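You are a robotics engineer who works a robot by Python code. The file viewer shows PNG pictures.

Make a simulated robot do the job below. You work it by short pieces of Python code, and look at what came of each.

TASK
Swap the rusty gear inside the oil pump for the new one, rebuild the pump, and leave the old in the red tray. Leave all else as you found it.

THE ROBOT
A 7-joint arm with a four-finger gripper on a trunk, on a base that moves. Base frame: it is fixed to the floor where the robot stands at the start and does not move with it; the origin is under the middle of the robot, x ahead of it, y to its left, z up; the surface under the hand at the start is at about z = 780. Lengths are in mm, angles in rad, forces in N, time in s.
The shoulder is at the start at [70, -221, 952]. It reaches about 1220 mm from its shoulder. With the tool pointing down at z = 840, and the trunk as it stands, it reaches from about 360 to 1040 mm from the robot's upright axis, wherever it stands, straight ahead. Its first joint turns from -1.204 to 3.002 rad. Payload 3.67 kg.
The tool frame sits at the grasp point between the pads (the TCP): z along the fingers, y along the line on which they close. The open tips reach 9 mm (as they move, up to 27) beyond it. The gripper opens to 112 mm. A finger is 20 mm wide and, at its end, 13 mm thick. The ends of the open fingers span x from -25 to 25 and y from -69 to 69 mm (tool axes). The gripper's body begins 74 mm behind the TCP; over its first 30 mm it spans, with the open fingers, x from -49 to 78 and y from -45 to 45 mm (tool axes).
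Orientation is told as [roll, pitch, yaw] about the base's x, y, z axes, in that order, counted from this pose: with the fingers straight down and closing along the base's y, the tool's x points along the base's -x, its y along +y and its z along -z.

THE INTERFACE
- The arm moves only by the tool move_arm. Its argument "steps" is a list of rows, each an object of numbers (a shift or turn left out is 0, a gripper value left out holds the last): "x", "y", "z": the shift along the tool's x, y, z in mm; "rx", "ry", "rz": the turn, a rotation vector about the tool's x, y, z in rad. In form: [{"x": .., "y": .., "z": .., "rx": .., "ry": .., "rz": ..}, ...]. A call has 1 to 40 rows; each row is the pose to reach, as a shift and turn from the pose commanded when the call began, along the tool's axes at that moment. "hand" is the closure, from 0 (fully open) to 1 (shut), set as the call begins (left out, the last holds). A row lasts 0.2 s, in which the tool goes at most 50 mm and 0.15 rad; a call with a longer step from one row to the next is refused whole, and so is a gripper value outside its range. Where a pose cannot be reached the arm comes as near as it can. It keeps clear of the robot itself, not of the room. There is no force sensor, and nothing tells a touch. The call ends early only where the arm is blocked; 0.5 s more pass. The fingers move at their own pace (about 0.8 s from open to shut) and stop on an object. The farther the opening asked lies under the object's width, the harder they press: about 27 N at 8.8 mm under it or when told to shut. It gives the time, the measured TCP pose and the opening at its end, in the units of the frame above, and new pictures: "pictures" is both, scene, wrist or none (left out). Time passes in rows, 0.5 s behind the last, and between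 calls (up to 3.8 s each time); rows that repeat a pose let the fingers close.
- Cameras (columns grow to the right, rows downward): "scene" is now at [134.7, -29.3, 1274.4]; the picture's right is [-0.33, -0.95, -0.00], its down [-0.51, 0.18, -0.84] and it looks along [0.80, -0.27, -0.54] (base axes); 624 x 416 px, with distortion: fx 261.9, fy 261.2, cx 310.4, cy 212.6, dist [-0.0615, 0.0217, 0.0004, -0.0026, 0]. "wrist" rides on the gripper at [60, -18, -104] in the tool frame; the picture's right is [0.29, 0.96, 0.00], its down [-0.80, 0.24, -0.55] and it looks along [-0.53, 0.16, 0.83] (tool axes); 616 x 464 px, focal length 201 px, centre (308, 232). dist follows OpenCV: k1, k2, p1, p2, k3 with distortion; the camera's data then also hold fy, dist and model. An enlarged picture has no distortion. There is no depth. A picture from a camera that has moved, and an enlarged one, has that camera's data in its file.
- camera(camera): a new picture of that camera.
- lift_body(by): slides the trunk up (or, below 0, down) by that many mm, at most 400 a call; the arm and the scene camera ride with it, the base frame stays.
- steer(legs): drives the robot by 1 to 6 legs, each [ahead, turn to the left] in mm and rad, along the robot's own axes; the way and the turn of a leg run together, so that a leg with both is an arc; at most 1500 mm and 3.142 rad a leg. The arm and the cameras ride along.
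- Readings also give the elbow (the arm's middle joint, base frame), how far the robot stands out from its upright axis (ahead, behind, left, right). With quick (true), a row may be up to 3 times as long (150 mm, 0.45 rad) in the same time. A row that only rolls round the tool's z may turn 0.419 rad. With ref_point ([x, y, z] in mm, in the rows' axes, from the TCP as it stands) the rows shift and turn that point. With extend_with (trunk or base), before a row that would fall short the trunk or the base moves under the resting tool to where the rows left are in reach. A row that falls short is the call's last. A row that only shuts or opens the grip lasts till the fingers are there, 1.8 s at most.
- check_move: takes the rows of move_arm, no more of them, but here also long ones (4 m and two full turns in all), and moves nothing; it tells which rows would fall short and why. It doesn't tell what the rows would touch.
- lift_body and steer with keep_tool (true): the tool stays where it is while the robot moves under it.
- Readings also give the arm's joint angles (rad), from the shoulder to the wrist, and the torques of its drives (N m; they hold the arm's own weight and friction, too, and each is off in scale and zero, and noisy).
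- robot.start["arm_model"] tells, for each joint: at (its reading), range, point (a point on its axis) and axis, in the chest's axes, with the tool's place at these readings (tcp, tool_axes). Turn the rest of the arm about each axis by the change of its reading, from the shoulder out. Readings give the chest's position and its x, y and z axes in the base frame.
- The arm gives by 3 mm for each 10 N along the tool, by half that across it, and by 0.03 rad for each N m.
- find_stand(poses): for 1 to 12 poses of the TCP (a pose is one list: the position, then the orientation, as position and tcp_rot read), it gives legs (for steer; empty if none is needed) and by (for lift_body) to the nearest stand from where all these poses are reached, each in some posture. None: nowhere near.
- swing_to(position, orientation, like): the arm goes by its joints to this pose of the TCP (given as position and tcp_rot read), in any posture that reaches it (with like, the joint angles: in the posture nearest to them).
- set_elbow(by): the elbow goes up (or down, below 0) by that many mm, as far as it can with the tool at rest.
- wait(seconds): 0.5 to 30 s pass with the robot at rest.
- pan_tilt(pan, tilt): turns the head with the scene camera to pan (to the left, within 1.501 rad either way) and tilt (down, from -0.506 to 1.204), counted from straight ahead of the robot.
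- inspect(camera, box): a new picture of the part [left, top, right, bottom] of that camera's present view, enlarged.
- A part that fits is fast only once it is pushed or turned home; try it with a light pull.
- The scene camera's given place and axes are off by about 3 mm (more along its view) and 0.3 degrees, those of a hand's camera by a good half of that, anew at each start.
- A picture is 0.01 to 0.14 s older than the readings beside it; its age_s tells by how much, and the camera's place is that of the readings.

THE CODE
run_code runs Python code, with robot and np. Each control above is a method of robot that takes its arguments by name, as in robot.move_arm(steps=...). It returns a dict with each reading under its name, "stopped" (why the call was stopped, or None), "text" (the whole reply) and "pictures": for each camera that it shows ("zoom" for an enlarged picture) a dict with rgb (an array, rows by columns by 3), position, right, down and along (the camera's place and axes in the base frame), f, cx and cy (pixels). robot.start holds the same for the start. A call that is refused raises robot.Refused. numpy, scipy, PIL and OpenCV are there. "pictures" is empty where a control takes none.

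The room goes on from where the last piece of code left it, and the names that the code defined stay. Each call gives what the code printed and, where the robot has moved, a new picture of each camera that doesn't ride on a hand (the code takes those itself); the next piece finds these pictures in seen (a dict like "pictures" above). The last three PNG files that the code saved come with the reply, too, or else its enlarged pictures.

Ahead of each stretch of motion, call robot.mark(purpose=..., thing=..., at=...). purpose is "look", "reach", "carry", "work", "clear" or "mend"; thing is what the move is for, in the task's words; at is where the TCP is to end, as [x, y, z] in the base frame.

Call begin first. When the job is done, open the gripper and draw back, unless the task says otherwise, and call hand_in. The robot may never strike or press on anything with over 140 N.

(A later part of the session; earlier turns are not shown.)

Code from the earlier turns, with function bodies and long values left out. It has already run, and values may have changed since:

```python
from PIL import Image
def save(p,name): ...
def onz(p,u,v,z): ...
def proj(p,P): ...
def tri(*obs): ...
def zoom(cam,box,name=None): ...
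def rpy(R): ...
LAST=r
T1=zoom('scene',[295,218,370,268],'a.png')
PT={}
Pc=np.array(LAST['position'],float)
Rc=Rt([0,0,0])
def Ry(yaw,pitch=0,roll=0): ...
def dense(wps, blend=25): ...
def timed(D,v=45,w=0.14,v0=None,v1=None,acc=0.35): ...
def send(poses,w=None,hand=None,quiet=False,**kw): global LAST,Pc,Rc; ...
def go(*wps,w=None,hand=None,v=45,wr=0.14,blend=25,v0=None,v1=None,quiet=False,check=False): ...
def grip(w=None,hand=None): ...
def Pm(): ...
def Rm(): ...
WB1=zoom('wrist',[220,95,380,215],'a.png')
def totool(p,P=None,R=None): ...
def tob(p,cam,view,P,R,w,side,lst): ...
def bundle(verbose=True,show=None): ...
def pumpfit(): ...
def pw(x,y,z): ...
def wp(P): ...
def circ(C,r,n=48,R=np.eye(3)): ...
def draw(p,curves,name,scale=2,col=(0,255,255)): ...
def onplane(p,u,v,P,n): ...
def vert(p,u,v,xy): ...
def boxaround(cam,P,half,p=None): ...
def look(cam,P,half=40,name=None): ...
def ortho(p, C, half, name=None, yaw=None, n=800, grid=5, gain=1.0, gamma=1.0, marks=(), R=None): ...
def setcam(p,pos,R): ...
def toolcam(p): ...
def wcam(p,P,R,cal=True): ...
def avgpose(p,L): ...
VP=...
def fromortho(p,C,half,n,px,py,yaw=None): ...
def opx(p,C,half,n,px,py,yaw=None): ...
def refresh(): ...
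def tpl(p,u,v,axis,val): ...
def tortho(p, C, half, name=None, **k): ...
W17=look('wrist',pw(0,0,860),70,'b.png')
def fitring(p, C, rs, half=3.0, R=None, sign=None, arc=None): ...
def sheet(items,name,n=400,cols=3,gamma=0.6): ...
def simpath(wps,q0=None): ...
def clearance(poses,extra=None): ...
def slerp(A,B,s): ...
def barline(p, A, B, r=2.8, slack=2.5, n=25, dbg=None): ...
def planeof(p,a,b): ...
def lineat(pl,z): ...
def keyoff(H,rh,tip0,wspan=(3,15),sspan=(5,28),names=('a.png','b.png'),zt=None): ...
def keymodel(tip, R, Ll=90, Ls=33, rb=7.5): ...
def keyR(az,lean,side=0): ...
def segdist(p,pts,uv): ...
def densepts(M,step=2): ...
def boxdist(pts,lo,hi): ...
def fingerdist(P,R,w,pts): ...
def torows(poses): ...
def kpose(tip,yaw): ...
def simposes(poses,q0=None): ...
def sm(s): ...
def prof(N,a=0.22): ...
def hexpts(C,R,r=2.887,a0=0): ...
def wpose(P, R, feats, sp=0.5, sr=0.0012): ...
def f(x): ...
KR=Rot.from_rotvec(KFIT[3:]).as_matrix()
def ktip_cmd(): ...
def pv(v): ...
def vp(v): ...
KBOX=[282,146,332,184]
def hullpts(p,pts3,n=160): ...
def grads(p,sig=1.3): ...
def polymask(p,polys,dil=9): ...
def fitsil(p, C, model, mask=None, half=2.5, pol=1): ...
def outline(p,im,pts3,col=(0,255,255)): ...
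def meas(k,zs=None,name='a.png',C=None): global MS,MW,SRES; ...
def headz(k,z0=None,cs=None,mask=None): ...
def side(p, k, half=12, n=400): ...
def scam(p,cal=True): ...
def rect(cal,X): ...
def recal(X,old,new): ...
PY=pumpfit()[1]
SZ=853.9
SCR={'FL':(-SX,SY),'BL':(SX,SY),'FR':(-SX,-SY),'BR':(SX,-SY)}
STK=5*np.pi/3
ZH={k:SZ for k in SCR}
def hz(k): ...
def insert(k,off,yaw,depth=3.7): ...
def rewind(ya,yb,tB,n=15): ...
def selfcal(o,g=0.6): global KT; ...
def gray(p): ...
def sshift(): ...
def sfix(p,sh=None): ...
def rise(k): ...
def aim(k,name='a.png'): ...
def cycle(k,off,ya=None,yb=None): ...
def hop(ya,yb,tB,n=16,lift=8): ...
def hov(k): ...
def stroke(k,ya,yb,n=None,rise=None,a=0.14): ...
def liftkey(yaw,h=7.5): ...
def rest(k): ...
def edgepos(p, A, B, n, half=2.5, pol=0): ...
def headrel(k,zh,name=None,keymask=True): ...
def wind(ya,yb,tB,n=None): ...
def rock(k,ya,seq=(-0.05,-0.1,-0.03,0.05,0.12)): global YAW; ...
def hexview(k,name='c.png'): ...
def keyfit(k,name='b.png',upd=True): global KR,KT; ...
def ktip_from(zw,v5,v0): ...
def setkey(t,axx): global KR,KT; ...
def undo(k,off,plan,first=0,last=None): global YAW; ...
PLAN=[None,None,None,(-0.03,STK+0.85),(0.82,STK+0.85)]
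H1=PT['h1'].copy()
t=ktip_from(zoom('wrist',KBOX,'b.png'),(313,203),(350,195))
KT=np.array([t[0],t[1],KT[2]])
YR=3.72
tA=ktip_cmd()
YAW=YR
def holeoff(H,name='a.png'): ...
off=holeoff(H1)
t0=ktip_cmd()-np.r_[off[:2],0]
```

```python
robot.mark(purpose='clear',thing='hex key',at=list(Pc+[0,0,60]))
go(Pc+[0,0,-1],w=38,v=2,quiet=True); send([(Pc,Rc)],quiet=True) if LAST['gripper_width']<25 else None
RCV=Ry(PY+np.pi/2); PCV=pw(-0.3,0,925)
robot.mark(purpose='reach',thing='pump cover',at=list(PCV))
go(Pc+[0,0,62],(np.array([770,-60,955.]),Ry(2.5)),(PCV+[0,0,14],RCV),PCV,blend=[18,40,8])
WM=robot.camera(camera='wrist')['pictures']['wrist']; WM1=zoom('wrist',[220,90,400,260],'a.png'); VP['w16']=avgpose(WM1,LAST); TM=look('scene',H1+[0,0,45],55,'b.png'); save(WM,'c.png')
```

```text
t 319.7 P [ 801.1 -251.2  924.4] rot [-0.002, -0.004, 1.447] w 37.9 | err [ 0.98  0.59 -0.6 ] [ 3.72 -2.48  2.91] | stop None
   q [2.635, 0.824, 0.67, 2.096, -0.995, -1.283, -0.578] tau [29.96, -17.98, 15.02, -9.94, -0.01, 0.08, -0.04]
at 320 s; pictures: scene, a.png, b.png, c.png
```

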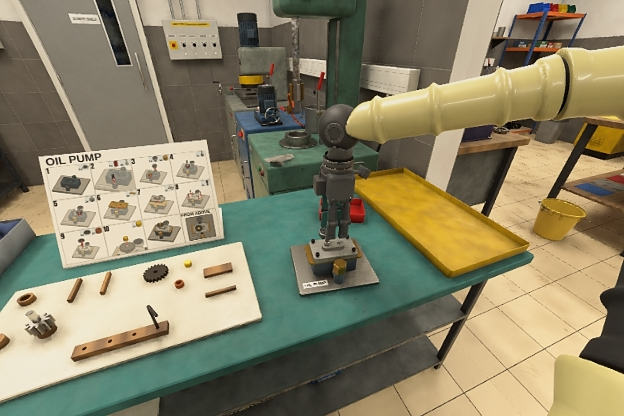

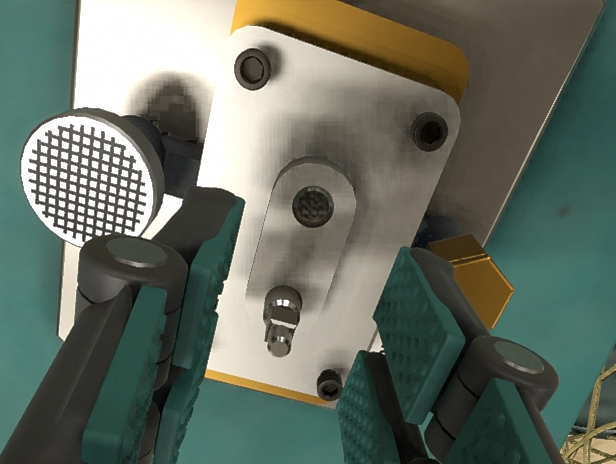

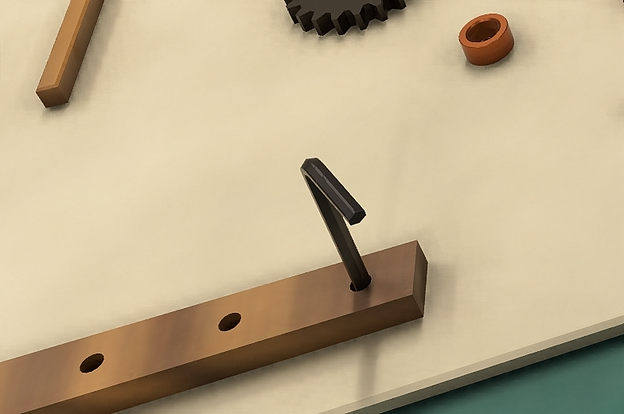

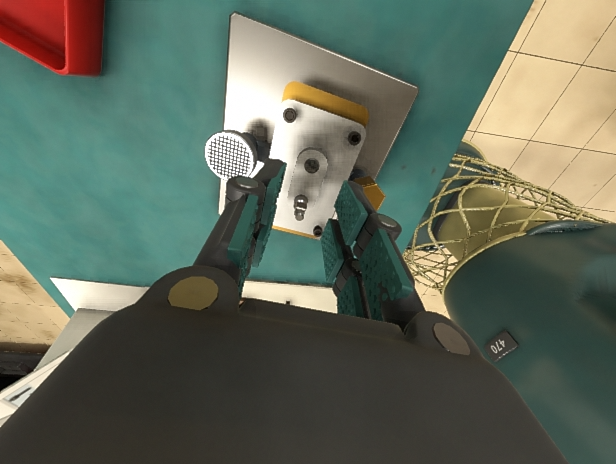

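```python
c=wcam(WM1,*VP['w16']); T16=zoom('scene',[295,218,370,268]); cs=scam(T1)
st_,e=tri((c,87,181),(cs,262,103)); print('strainer top',wp(st_),e)
print('strainer rim',[wp(onz(c,u,v,st_[2])) for u,v in [(152,205),(22,160),(70,115)]])
Z=look('wrist',pw(0,-16.5,858),45); ortho(wcam(Z,*VP['w16']),pw(0,-10,857.9),24,'a.png',gamma=0.8,n=700)
Z=look('wrist',pw(0,-58,836),60); ortho(wcam(Z,*VP['w16']),pw(0,-45,835.9),42,'b.png',gamma=0.8,n=840)
print(wp(VP['w16'][0]),wp(Pc))
```

```text
strainer top [ 70.24  -1.34 849.45] [0.38, 0.38]
strainer rim [array([ 49.54,  -0.17, 849.45]), array([ 89.51,  -2.23, 849.45]), array([ 76.24, -19.2 , 849.45])]
[  0.94   0.37 924.58] [ -0.3   0.  925. ]
at 320 s; pictures: a.png, b.png
```

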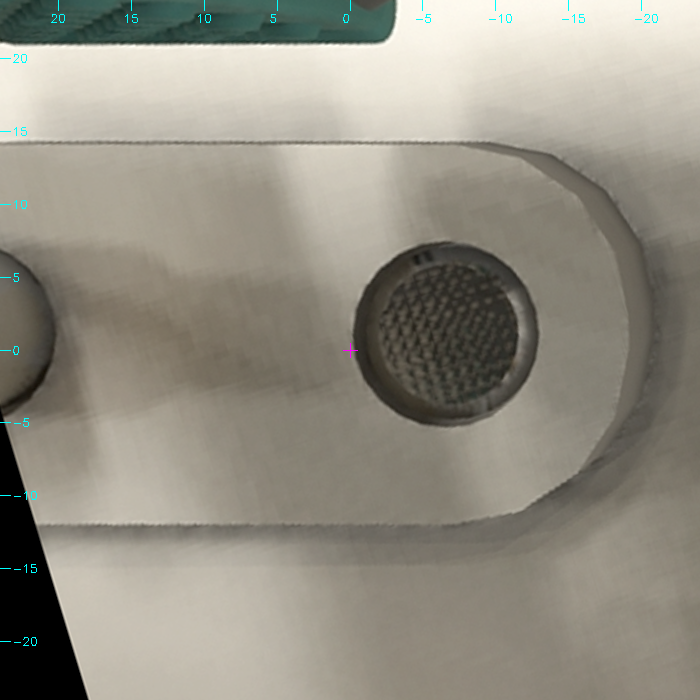

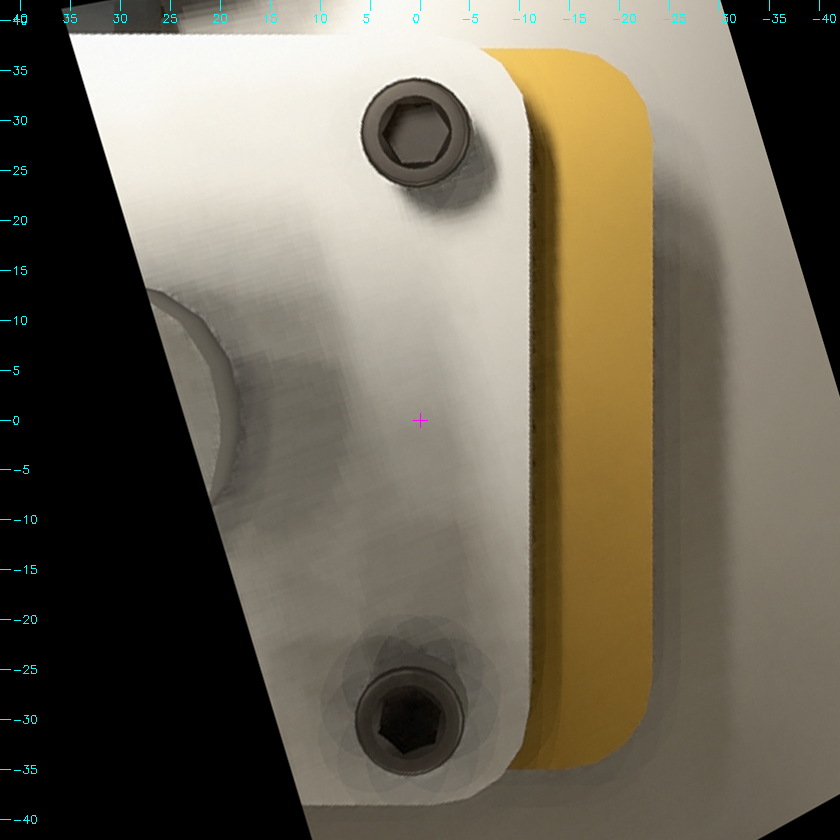

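```python
robot.mark(purpose='reach',thing='pump cover',at=list(pw(0,0,876.3)))
go(pw(-0.3,-0.3,877.0),v=20)
grip(hand=1); LCV=LAST; WN0=zoom('wrist',[240,110,380,280]); VP['w17']=avgpose(WN0,LAST); PCVG=(Pc.copy(),Rc.copy())
robot.mark(purpose='work',thing='pump cover',at=list(pw(0,0,886)))
go(Pc+[0,0,10],v=3)
WN=zoom('wrist',[240,110,380,280],'a.png'); TN=zoom('scene',[295,218,370,268],'b.png')
```

```text
t 320.9 P [ 801.5 -252.4  876.6] rot [-0.002, -0.003, 1.448] w 37.9 | err [ 1.42 -0.31 -0.4 ] [ 2.73 -2.36  3.91] | stop None
   q [2.585, 0.826, 0.639, 2.129, -1.058, -1.211, -0.552] tau [31.11, -17.13, 15.53, -7.98, -0.12, 0.06, 0.06]
t 321.5 P [ 801.2 -252.1  876.4] rot [-0.002, -0.004, 1.448] w 26.1 | err [ 1.12 -0.01 -0.6 ] [ 3.72 -2.48  3.91] | stop None
   q [2.585, 0.826, 0.639, 2.129, -1.058, -1.21, -0.55] tau [30.76, -17.2, 15.21, -9.05, 0.19, 0.41, 0.03]
t 323.2 P [ 800.6 -252.7  885.4] rot [-0.002, -0.004, 1.448] w 26.1 | err [ 0.52 -0.61 -1.6 ] [ 3.72 -2.48  3.91] | stop None
   q [2.594, 0.829, 0.649, 2.124, -1.047, -1.229, -0.553] tau [31.61, -17.88, 16.38, -9.91, 0.08, 0.1, -0.06]
at 323 s; pictures: scene, a.png, b.png
```

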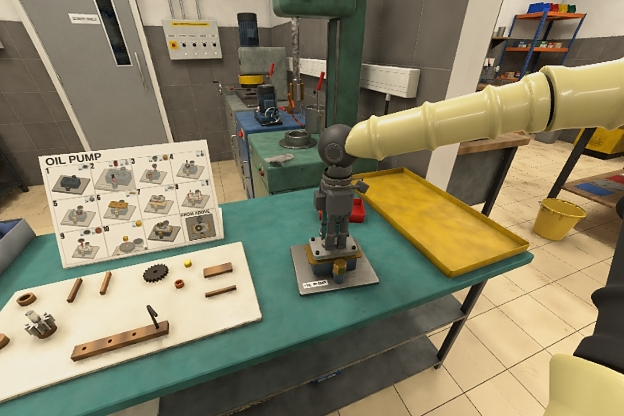

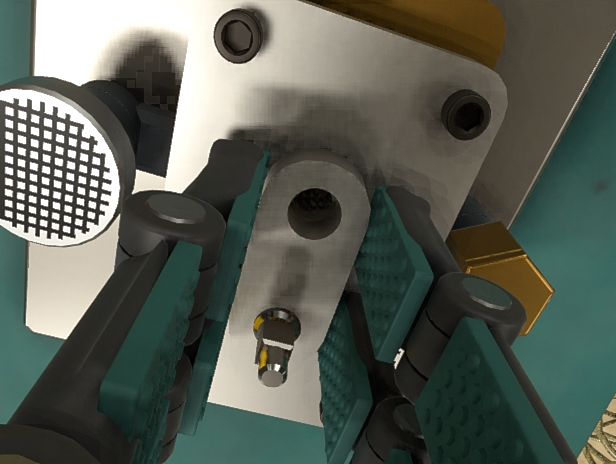

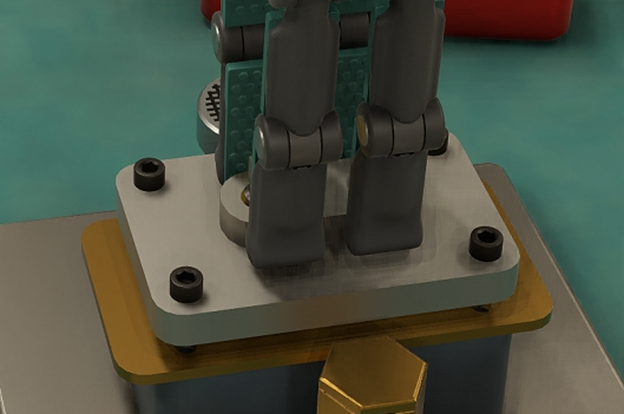

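```python
robot.mark(purpose='carry',thing='pump cover',at=list(Pc+[0,0,55]))
go(Pc+[0,0,55],v=7,v0=3,v1=5)
WN2=zoom('wrist',[240,110,380,280],'a.png'); TN2=zoom('scene',[295,205,370,268],'b.png'); VP['w18']=avgpose(WN2,LAST); LCV2=LAST
```

```text
t 325.5 P [ 803.  -251.4  941.6] rot [-0.002, -0.004, 1.448] w 26.1 | err [ 2.92  0.69 -0.4 ] [ 3.72 -2.48  3.91] | stop None
   q [2.646, 0.826, 0.686, 2.079, -0.976, -1.311, -0.588] tau [30.75, -17.57, 15.57, -9.79, -0.12, 0.11, -0.02]
at 326 s; pictures: scene, a.png, b.png
```

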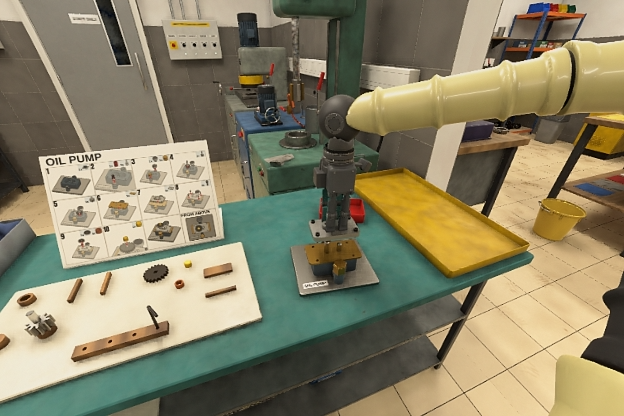

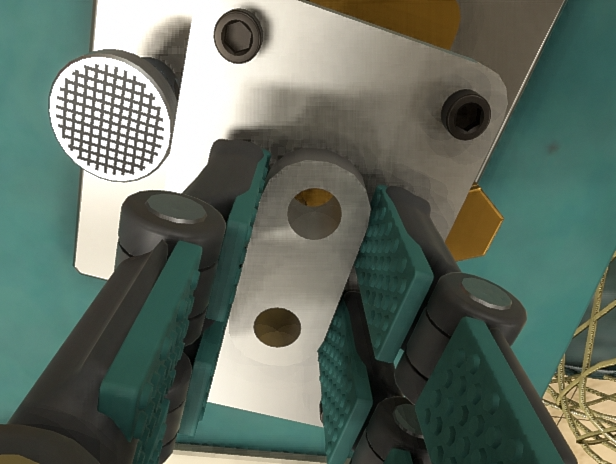

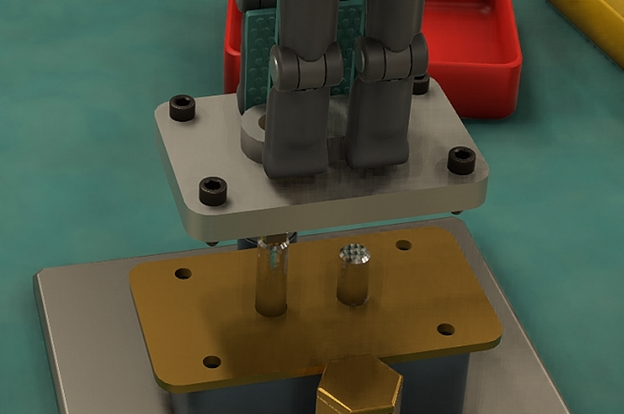

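```python
robot.mark(purpose='carry',thing='pump cover',at=[802,238,830])
go([803,-150,945],[802,238,900],[802,238,846],[802,238,830.3],blend=[30,35,5],v=38,v1=2.5)
WO=zoom('wrist',[240,110,380,280],'a.png'); TO=look('scene',[802,238,815],60,'b.png'); VP['w19']=avgpose(WO,LAST); PCOV=(Pc.copy(),Rc.copy())
```

```text
t 329.4 P [801.  239.6 830.6] rot [0.0, -0.003, 1.448] w 26.1 | err [-1.   1.6  0.3] [ 2.98 -0.37  3.92] | stop None
   q [2.314, -0.061, 0.984, 1.717, -0.775, -1.004, -0.148] tau [38.69, 12.53, 10.31, -10.66, -0.29, 0.43, 0.06]
at 329 s; pictures: scene, a.png, b.png
```

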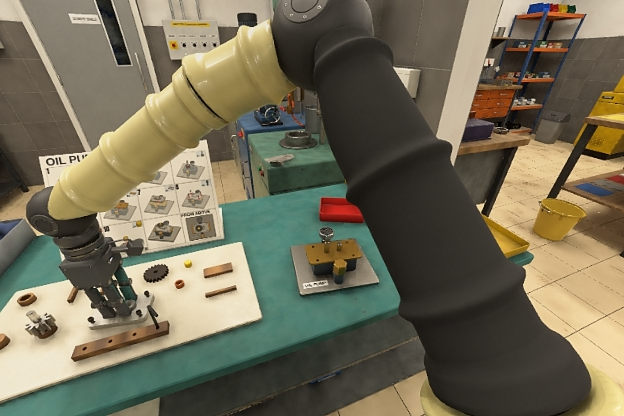

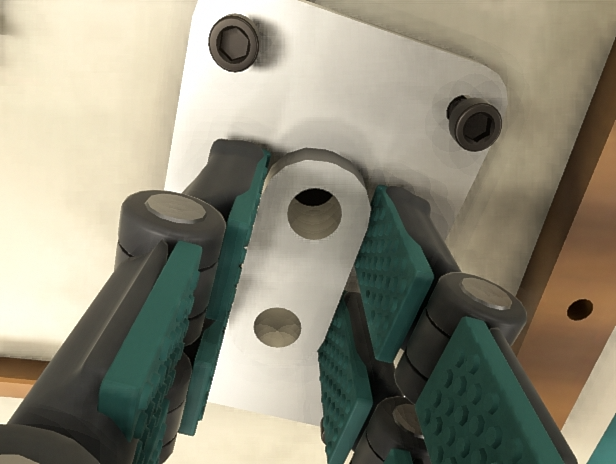

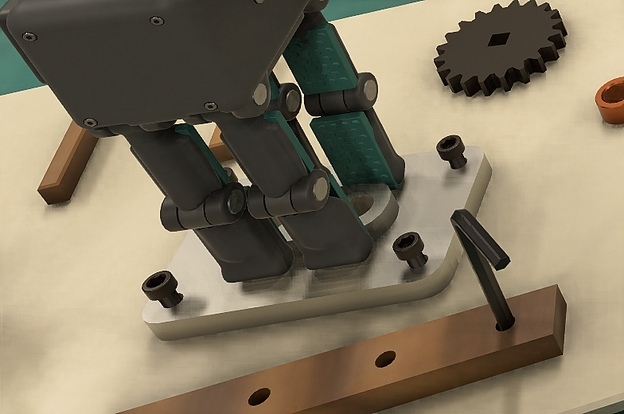

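```python
TP=zoom('scene',[297,232,367,284],'a.png'); cs=scam(TP)
# front bottom edge of the housing in the scene picture and in an earlier wrist picture from the front
c2=wcam(WB1,*VP['w2']); c6=wcam(W17,*VP['w6'])
ortho(c2,pw(-35,0,835.9),60,'b.png',n=900,gamma=0.6)
Rf=np.array([[0,0,1.],pv([0,1,0]),-pv([1,0,0])]).T
ortho(cs,pw(-36,0,825),72,'c.png',n=1100,R=Rf,gamma=0.7); print(wp(c2['position']),wp(cs['position']))
```

```text
[ -59.87   -1.17 1047.11] [-488.97  158.59 1276.55]
at 329 s; pictures: a.png, b.png, c.png
```

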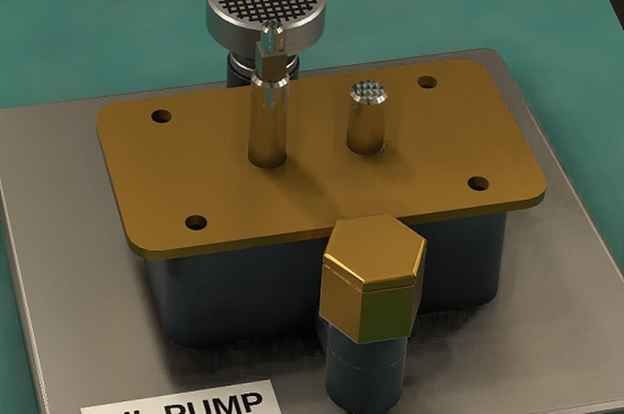

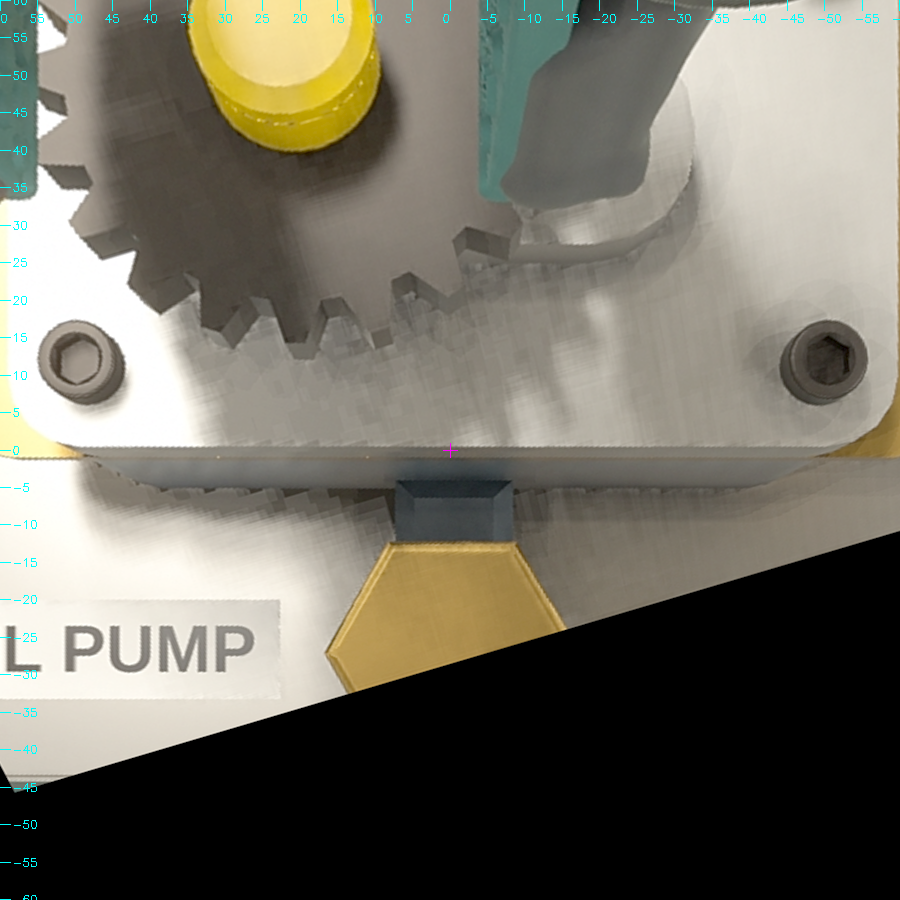

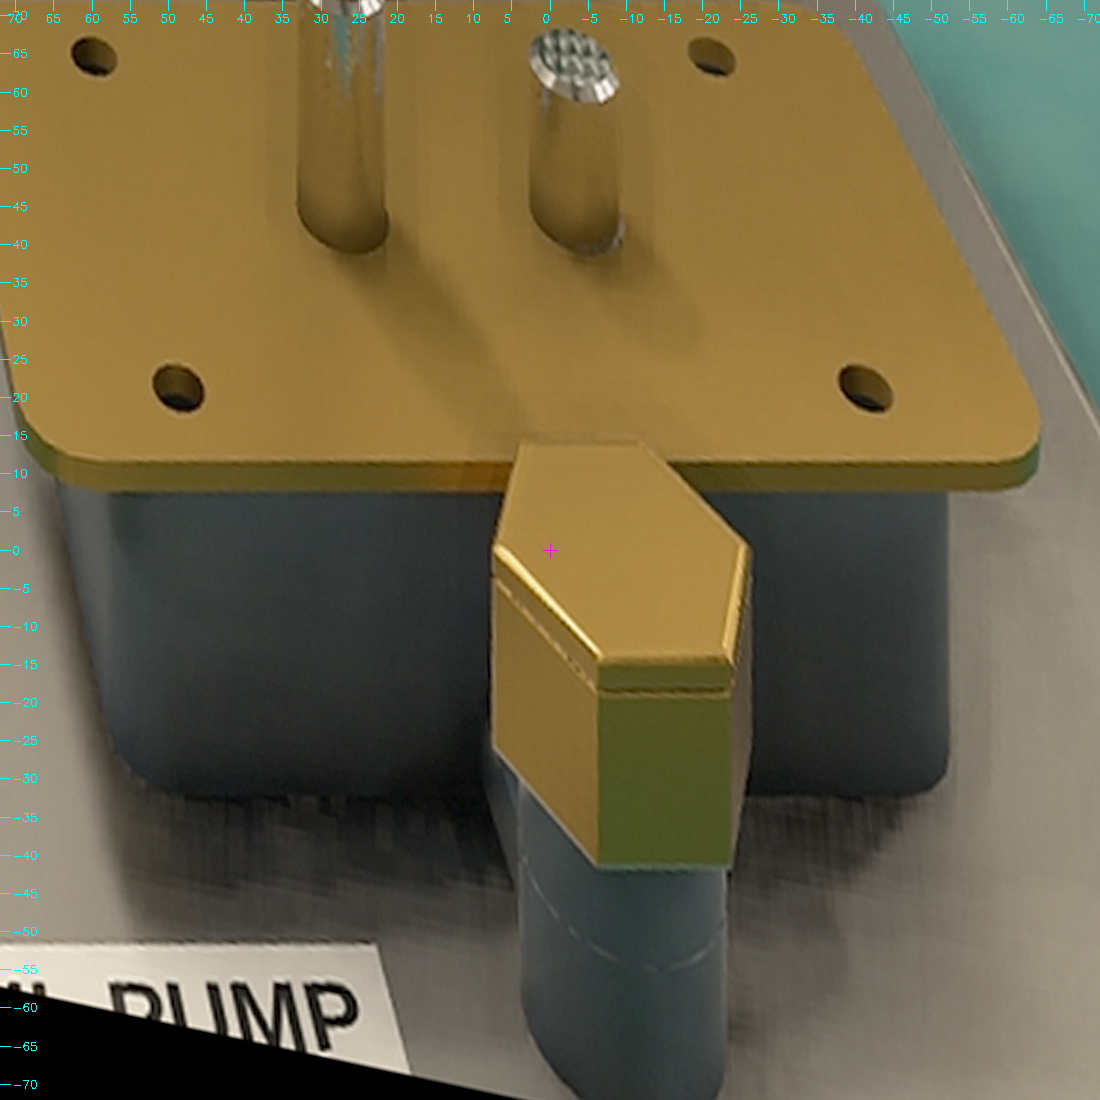

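```python
robot.mark(purpose='clear',thing='pump cover',at=list(Pc+[0,0,50]))
grip(w=42)
go(Pc+[0,0,35],v=35,v1=30,quiet=True)
GY=39.0
robot.mark(purpose='reach',thing='gasket',at=list(pw(0,GY,853.3)))
go([802,215,935],pw(-0.8,GY,930),pw(-0.8,GY,872),w=82,v0=30,blend=[35,30],v1=5)
WQ=zoom('wrist',[170,70,450,300],'a.png'); VP['w20']=avgpose(WQ,LAST); TQ=zoom('scene',[290,215,370,275],'b.png'); TCOV=look('scene',[802,238,815],60,'c.png')
```

```text
t 330.0 P [802.9 239.  829.2] rot [0.0, -0.003, 1.447] w 42.1 | err [ 0.9  1.  -1.1] [ 2.98 -0.37  2.92] | stop None
   q [2.313, -0.063, 0.984, 1.717, -0.775, -1.002, -0.147] tau [40.97, 12.2, 12.05, -11.27, 0.02, 0.05, 0.05]
t 334.3 P [ 804.7 -214.6  870.8] rot [0.0, -0.004, 1.447] w 82.3 | err [ 0.15 -1.56 -1.2 ] [ 3.97 -0.5   2.92] | stop None
   q [2.543, 0.754, 0.677, 2.124, -1.037, -1.169, -0.501] tau [32.28, -14.24, 14.59, -9.31, -0.12, 0.2, 0.05]
at 334 s; pictures: scene, a.png, b.png, c.png
```

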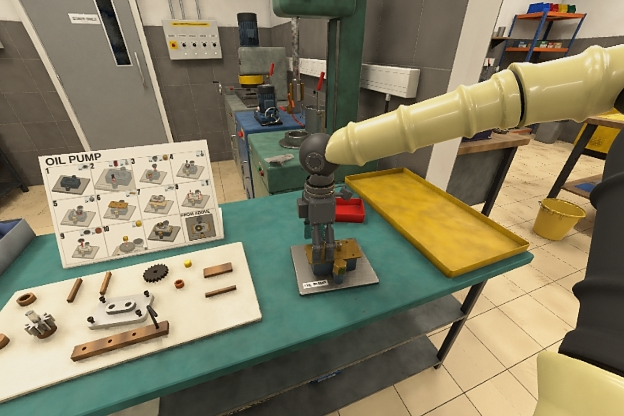

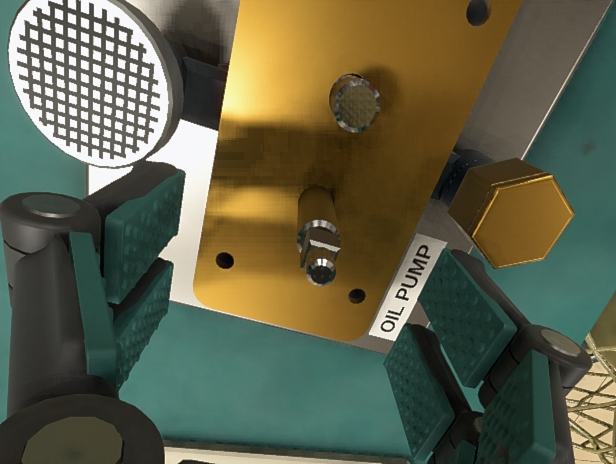

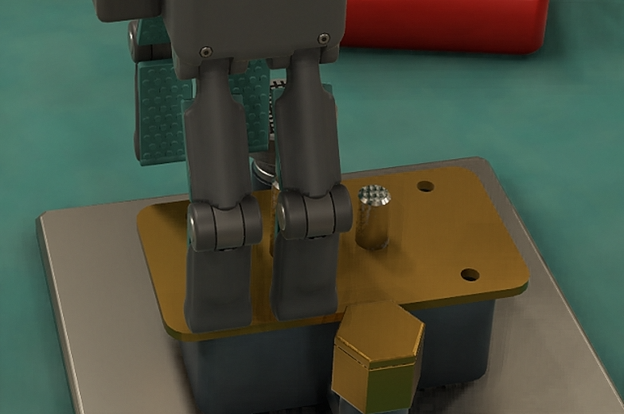

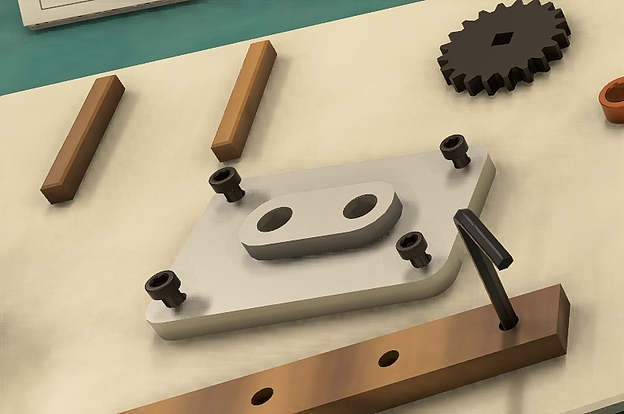

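```python
GZ=836.5
def holefeat(X,r,P,R,half=22,**k):
    z=look('wrist',X,half); c=wcam(z,P,R); Y,q=fitsil(c,X,circ([0,0,0],r),**k); return (z,proj(c,Y)[0],np.array(X))
P,R=VP['w20']; fe=[holefeat(pw(*SCR[k],GZ),3.3,P,R) for k in ('BL','FL','FR','BR')]
P2,R2,s=wpose(P,R,fe,sp=1.0); print(s.x[:3],s.x[3:]*1000,s.fun); print('tool in pump frame',wp(P2),'cmd',wp(Pc),rpy(R2)-[0,0,PY+np.pi/2])
ZP=zoom('wrist',[335,180,405,260],'a.png'); ZM=zoom('wrist',[205,140,275,230],'b.png')
print([tpl(WQ,u,v,1,82.3/2+0.8) for u,v in [(445,250),(419,293),(406,325),(385,366)]],[tpl(WQ,u,v,1,-82.3/2-0.8) for u,v in [(183,172),(172,262)]])
cs=scam(TQ); print([wp(onplane(cs,u,v,P2-R2[:,1]*41.9,R2[:,1])) for u,v in [(141,165),(268,150)]])
```

```text
[-0.35  0.71  1.  ] [-0.4   0.44  0.53] [ 0.61 -0.24 -0.73  0.15  0.76 -0.31 -0.64  0.41 -0.35  0.71  1.   -0.33  0.37  0.44]
tool in pump frame [ -0.23  38.5  872.06] cmd [ -0.8  39.  872. ] [ 0. -0.  0.]
[array([24.5 , 41.95, 19.42]), array([ 6.64, 41.95, 21.92]), array([-5.56, 41.95, 19.3 ]), array([-25.08,  41.95,  18.97])] [array([ 24.56, -41.95,  19.82]), array([ -5.26, -41.95,  20.42])]
[array([ 41.53,  63.24, 851.61]), array([ 41.74,  13.33, 851.07])]
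at 334 s; pictures: a.png, b.png
```

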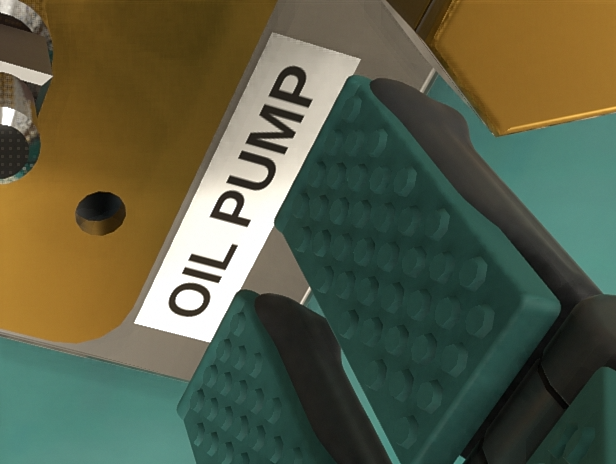

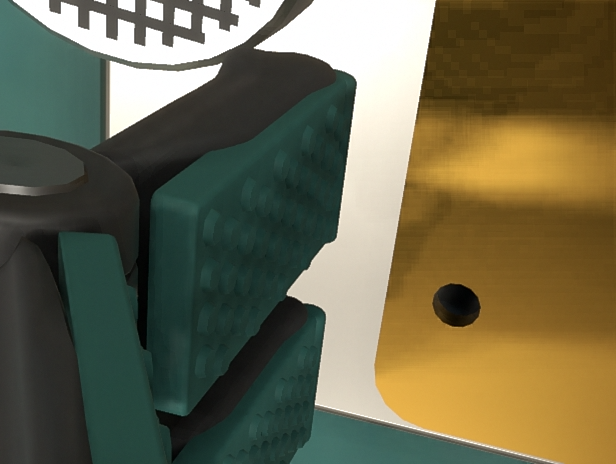

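```python
go(Pc+pv([0.1,0.3,-17.8]),v=8)
zw=zoom('wrist',[170,70,450,300]); P,R=avgpose(zw,LAST); fe=[holefeat(pw(*SCR[k],GZ),3.3,P,R) for k in ('BL','FL','FR','BR')]
P2,R2,s=wpose(P,R,fe,sp=1.0); print(s.x[:3],s.fun[:8]); print('tool in pump frame',wp(P2),'reading',wp(P))
TQ2=zoom('scene',[298,228,352,272],'a.png'); cs=scam(TQ2)
draw(cs,[P2+np.array([[25,y,19.5],[5,y,19.5],[-5,y,19.5],[-25,y,19.5]])@R2.T for y in(-41.9,41.9)]+[np.array([pw(-36,58,z),pw(-36,-58,z)]) for z in(836.5,832.5)],'a.png')
```

```text
t 335.5 P [ 804.9 -213.2  852.6] rot [0.0, -0.004, 1.448] w 82.3 | err [ 0.21 -0.44 -1.6 ] [ 3.97 -0.5   3.92] | stop None
   q [2.524, 0.745, 0.663, 2.133, -1.058, -1.138, -0.489] tau [32.86, -13.81, 14.07, -9.06, -0.28, 0.11, 0.08]
[-0.21  0.27  1.15] [ 0.68 -0.08 -1.05  0.37  0.39 -0.49 -0.15  0.31]
tool in pump frame [  0.2   39.63 854.56] reading [  0.44  39.38 853.41]
at 336 s; pictures: scene, a.png
```

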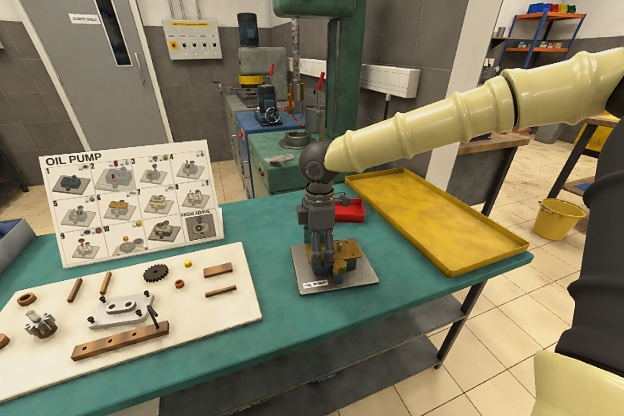

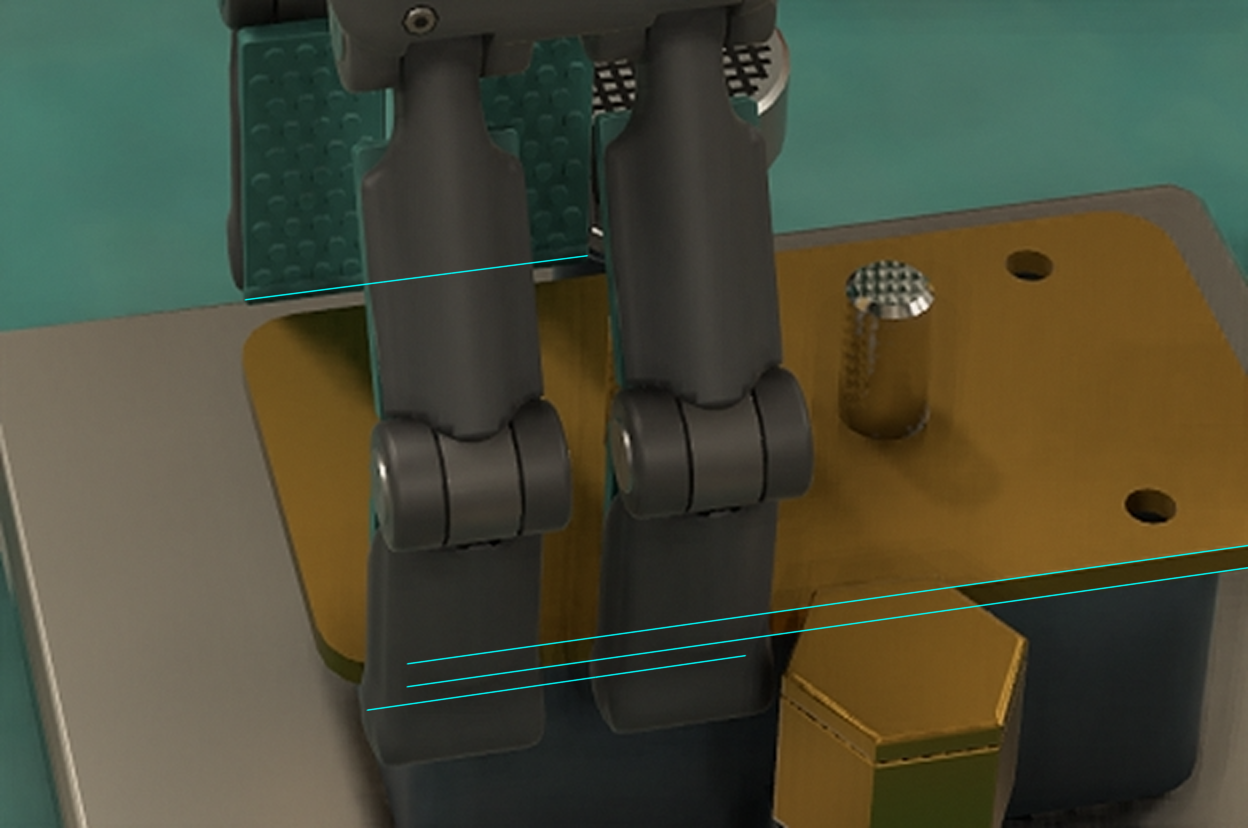

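```python
grip(hand=1); LGK=LAST; WR0=zoom('wrist',[200,40,420,260]); PGK=(Pc.copy(),Rc.copy())
robot.mark(purpose='work',thing='gasket',at=list(Pc+[0,0,8]))
go(Pc+[0,0,8],v=2.5)
WR1=zoom('wrist',[200,40,420,260],'a.png'); TR1=zoom('scene',[290,215,370,275],'b.png')
```

```text
t 336.5 P [ 804.6 -213.3  852.6] rot [-0.002, -0.004, 1.447] w 72.1 | err [-0.09 -0.54 -1.6 ] [ 3.72 -2.48  2.91] | stop None
   q [2.525, 0.745, 0.661, 2.135, -1.059, -1.134, -0.489] tau [32.88, -14.77, 15.42, -8.58, -0.29, 0.86, -0.05]
t 338.1 P [ 805.1 -212.1  861.1] rot [0.002, -0.003, 1.447] w 72.1 | err [ 0.41  0.66 -1.1 ] [3.23 1.61 2.92] | stop None
   q [2.529, 0.75, 0.674, 2.128, -1.049, -1.154, -0.492] tau [34.56, -15.49, 16.23, -10.02, -0.13, -0.1, 0.02]
at 338 s; pictures: scene, a.png, b.png
```

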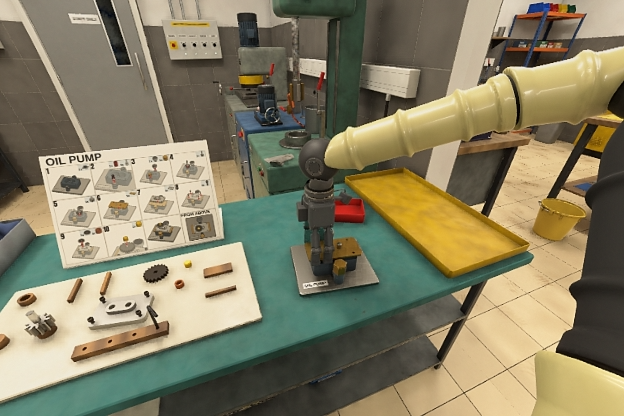

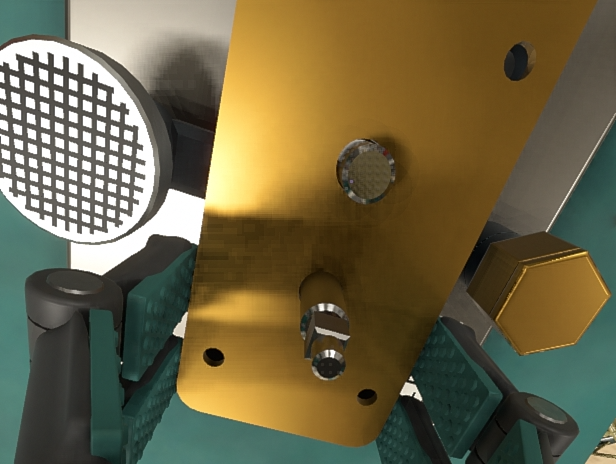

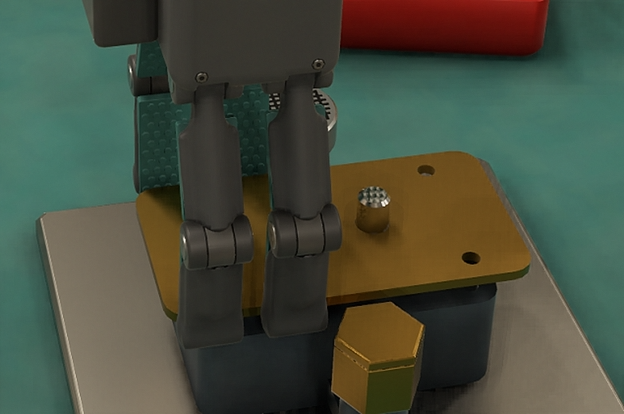

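```python
def gasket_in_hand(z,C0=None):
    # pose of the gasket in the tool frame from its screw holes (top face)
    tc=toolcam(z); out=[]
    for k in ('BL','FL','FR','BR'):
        x,y=SCR[k]; X=np.array([GY+0.6-y,-x,18.0]) if C0 is None else C0[k]
        uv=proj(tc,X)[0]
        if 8<uv[0]<608 and 8<uv[1]<456:
            Y=fitring(tc,X,[3.3],R=np.eye(3),half=3); out.append((k,np.round(Y[:2],2)))
    return out
print(gasket_in_hand(WR0)); print(gasket_in_hand(WR1))
robot.mark(purpose='carry',thing='gasket',at=list(Pc+[0,0,56]))
go(Pc+[0,0,56],v=6,v0=2.5,v1=5)
WR2=zoom('wrist',[200,40,420,260],'a.png'); TR2=zoom('scene',[285,200,375,275],'b.png'); print(gasket_in_hand(WR2)); LGK2=LAST
```

```text
[('BL', array([ -6.59, -26.25])), ('FL', array([-6.81, 26.09])), ('FR', array([85.69, 26.45]))]
[('BL', array([ -6.59, -26.23])), ('FL', array([-6.83, 26.11])), ('FR', array([85.69, 26.43]))]
t 340.5 P [ 806.  -213.3  916.3] rot [0.0, -0.003, 1.447] w 72.1 | err [ 1.31 -0.54 -1.9 ] [ 2.98 -0.37  2.92] | stop None
   q [2.592, 0.756, 0.71, 2.089, -0.974, -1.243, -0.531] tau [32.37, -15.26, 15.94, -10.12, -0.05, -0.09, -0.07]
[('BL', array([ -6.55, -26.23])), ('FL', array([-6.77, 26.05])), ('FR', array([85.87, 26.59]))]
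at 341 s; pictures: scene, a.png, b.png
```

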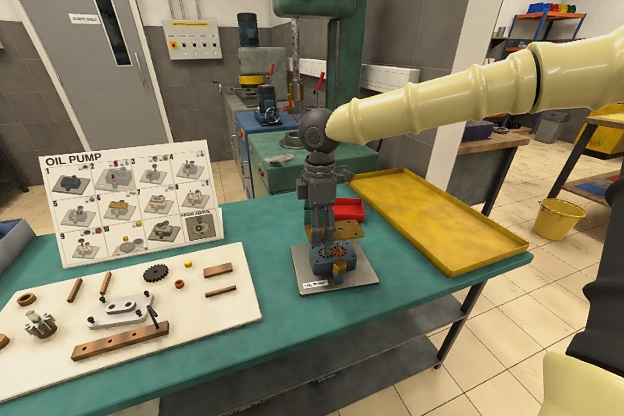

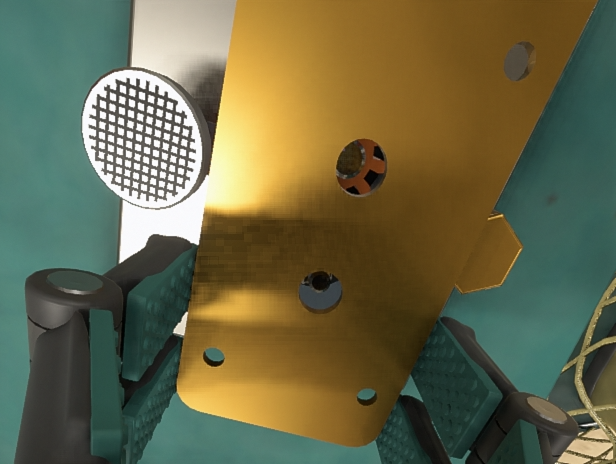

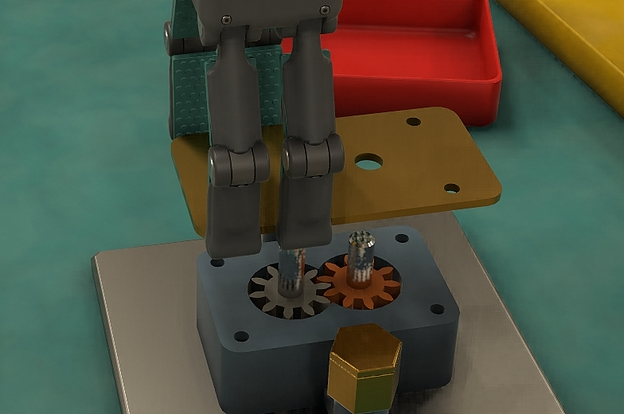

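```python
cs=scam(TCOV); L=np.array([onz(cs,u,v,799.6) for u,v in [(41,191),(59,185),(96,78),(113,75)]]); Rr=np.array([onz(cs,u,v,799.6) for u,v in [(212,147),(231,143),(251,43),(268,41)]]); print(L,Rr)
RL=L.mean(0); RRc=Rr.mean(0); MY=np.arctan2(-(RL-RRc)[0],(RL-RRc)[1]); print(RL,RRc,MY)
PGS=np.array([RL[0],RL[1],821.6]); RGS=Ry(MY+np.pi/2)
robot.mark(purpose='carry',thing='gasket',at=list(PGS))
go([808,-150,925],(PGS+[0,0,70],RGS),PGS+[0,0,6],blend=[25,35],v=32,v1=4)
WS=zoom('wrist',[200,40,420,260],'a.png'); TS=look('scene',PGS+[0,-35,-10],60,'b.png'); print(gasket_in_hand(WS))
```

```text
[[868.18 366.35 799.6 ]
 [869.52 360.16 799.6 ]
 [940.01 370.67 799.6 ]
 [939.68 363.58 799.6 ]] [[872.53 302.54 799.6 ]
 [872.43 294.99 799.6 ]
 [943.01 306.24 799.6 ]
 [941.87 298.54 799.6 ]]
[904.35 365.19 799.6 ] [907.46 300.58 799.6 ] 0.0480623295558034
t 345.7 P [904.1 366.1 825.8] rot [0.004, 0.002, 1.619] w 72.1 | err [-0.25  0.91 -1.8 ] [-2.19  3.9   0.14] | stop None
   q [2.108, -0.281, 1.025, 1.189, -0.777, -1.225, -0.447] tau [48.41, 14.11, 13.21, -12.79, -0.09, -0.04, -0.02]
[('BL', array([ -6.51, -26.25])), ('FL', array([-6.85, 25.99])), ('FR', array([85.71, 26.65]))]
at 346 s; pictures: scene, a.png, b.png
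```

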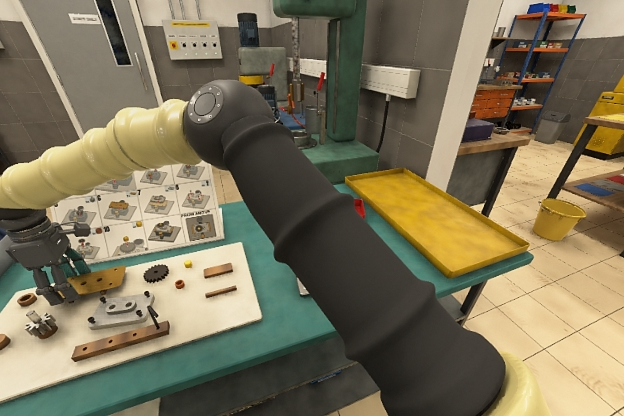

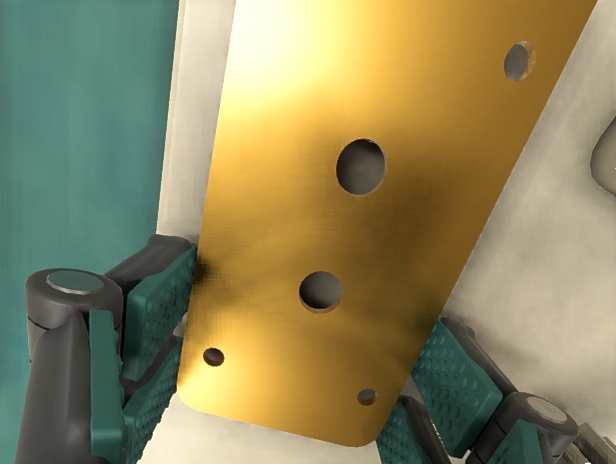

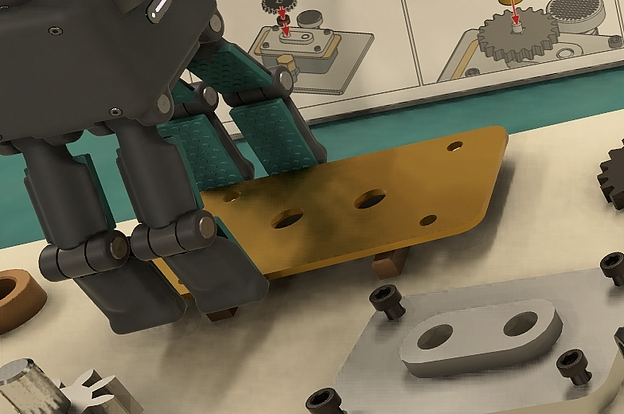

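```python
def go(*wps,w=None,hand=None,v=45,wr=0.14,blend=25,v0=None,v1=None,quiet=False,check=False):
    W=[(Pc,Rc)]
    for x in wps:
        if isinstance(x,tuple): W.append((np.array(x[0],float),x[1]))
        else: W.append((np.array(x,float),W[-1][1]))
    poses=timed(dense(W,blend),v,wr,v0,v1)
    if check:
        o=simposes(poses); print(len(poses),'rows',o[-1],'max ik err',o[:,7].max()); print(robot.check_move(steps=torows(poses[::2]+[poses[-1]]))['text']); return poses
    return send(poses,w=w,hand=hand,quiet=quiet,**({'quick':True} if wr>0.149 else {}))
go(Pc+[0,0,-4.5],v=2.5); PGS2=(Pc.copy(),Rc.copy()); LGS=LAST
robot.mark(purpose='clear',thing='gasket',at=list(Pc+[0,0,40]))
grip(w=86)
go(Pc+[0,0,25],v=25,v1=25,quiet=True)
RGE=Ry(PY-np.pi/2); PGE=pw(-0.4,-31.5,925)
robot.mark(purpose='reach',thing='rusty gear',at=list(PGE))
go(Pc+[-10,-30,85],(np.array([835,30,955.]),Ry(0)),(PGE+[0,0,22],RGE),PGE,w=28,wr=0.22,v0=25,blend=[35,40,12])
WT=robot.camera(camera='wrist')['pictures']['wrist']; WT1=look('wrist',pw(0,0,833),48,'a.png'); VP['w21']=avgpose(WT1,LAST); TT=zoom('scene',[305,235,360,275],'b.png'); TT2=look('scene',PGS+[0,-35,-10],60,'c.png')
```

```text
t 346.9 P [905.  366.  825.1] rot [0.006, 0.002, 1.619] w 72.1 | err [0.65 0.81 2.  ] [-2.29  5.9   0.14] | stop None
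   q [2.107, -0.283, 1.023, 1.187, -0.777, -1.223, -0.449] tau [43.4, 12.02, 9.79, -10.99, -0.31, -0.1, -0.07]
t 347.6 P [905.7 366.5 821.9] rot [0.0, -0.002, 1.617] w 86.1 | err [ 1.35  1.31 -1.2 ] [ 2.    0.09 -1.86] | stop None
   q [2.105, -0.281, 1.021, 1.192, -0.778, -1.213, -0.445] tau [46.19, 13.25, 11.78, -11.61, -0.13, 0.23, 0.01]
t 352.8 P [ 795.8 -283.3  924.3] rot [-0.003, 0.001, -1.7] w 28.3 | err [-0.24 -0.27 -0.7 ] [ 1.37  2.85 -2.49] | stop None
   q [2.916, 0.11, -0.059, 2.094, -0.126, -0.822, 1.703] tau [25.73, -6.02, 1.6, -13.18, -0.01, 0.07, -0.01]
at 353 s; pictures: scene, a.png, b.png, c.png
```

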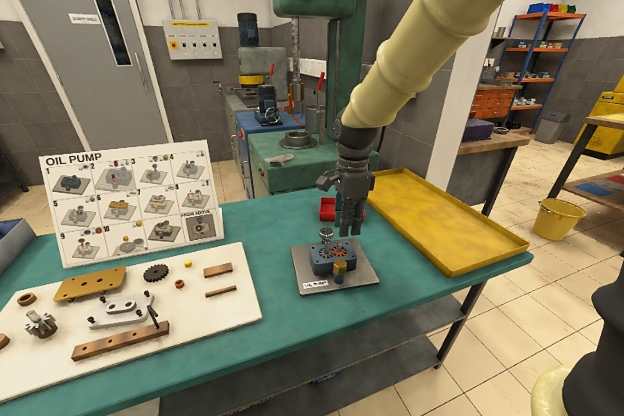

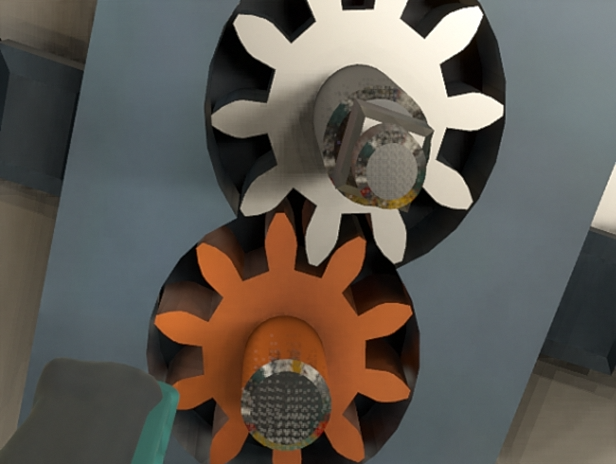

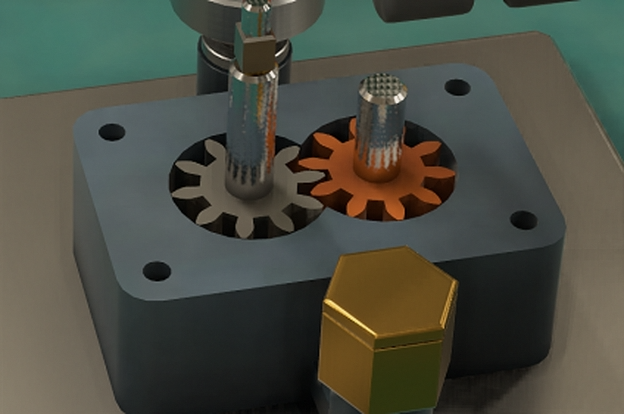

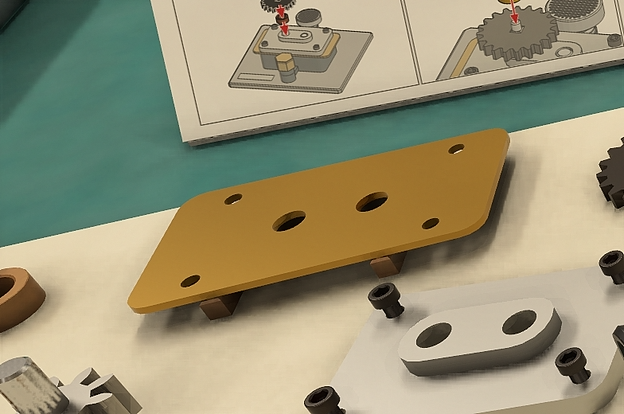

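```python
HZ=832.5
P,R=VP['w21']; fe=[holefeat(pw(*SCR[k],HZ),3.3,P,R) for k in ('BL','FL','FR')]
P2,R2,s=wpose(P,R,fe,sp=1.0); print(s.x[:3],s.fun[:6]); print('tool',wp(P2),'cmd',wp(Pc)); PW21=(P2,R2)
WT2=look('wrist',pw(0,0,833),60); c=wcam(WT2,P2,R2)
ortho(c,pw(0,0,HZ-0.2),42,'a.png',n=1050,gamma=0.8,marks=[circ(pw(0,y,HZ),r) for y in(16.5,-16.5) for r in(6,19.8)])
top,e=tri((wcam(WT1,P2,R2),286,402),(scam(TT),382,84)); print('idler top',wp(top),e)
print('pin top',wp(tri((wcam(WT1,P2,R2),392,171),(scam(TP),272,26))[0]))
TG5=look('scene',[796,376,835],30,'b.png')
```

```text
[-0.59  0.22 -3.54] [ 5.8   5.13 -6.93 -0.65  1.84 -5.81]
tool [ -0.15 -31.47 920.73] cmd [ -0.4 -31.5 925. ]
idler top [ -0.57 -15.14 859.03] [1.2, 1.2]
pin top [  0.03  17.28 889.15]
at 353 s; pictures: a.png, b.png
```

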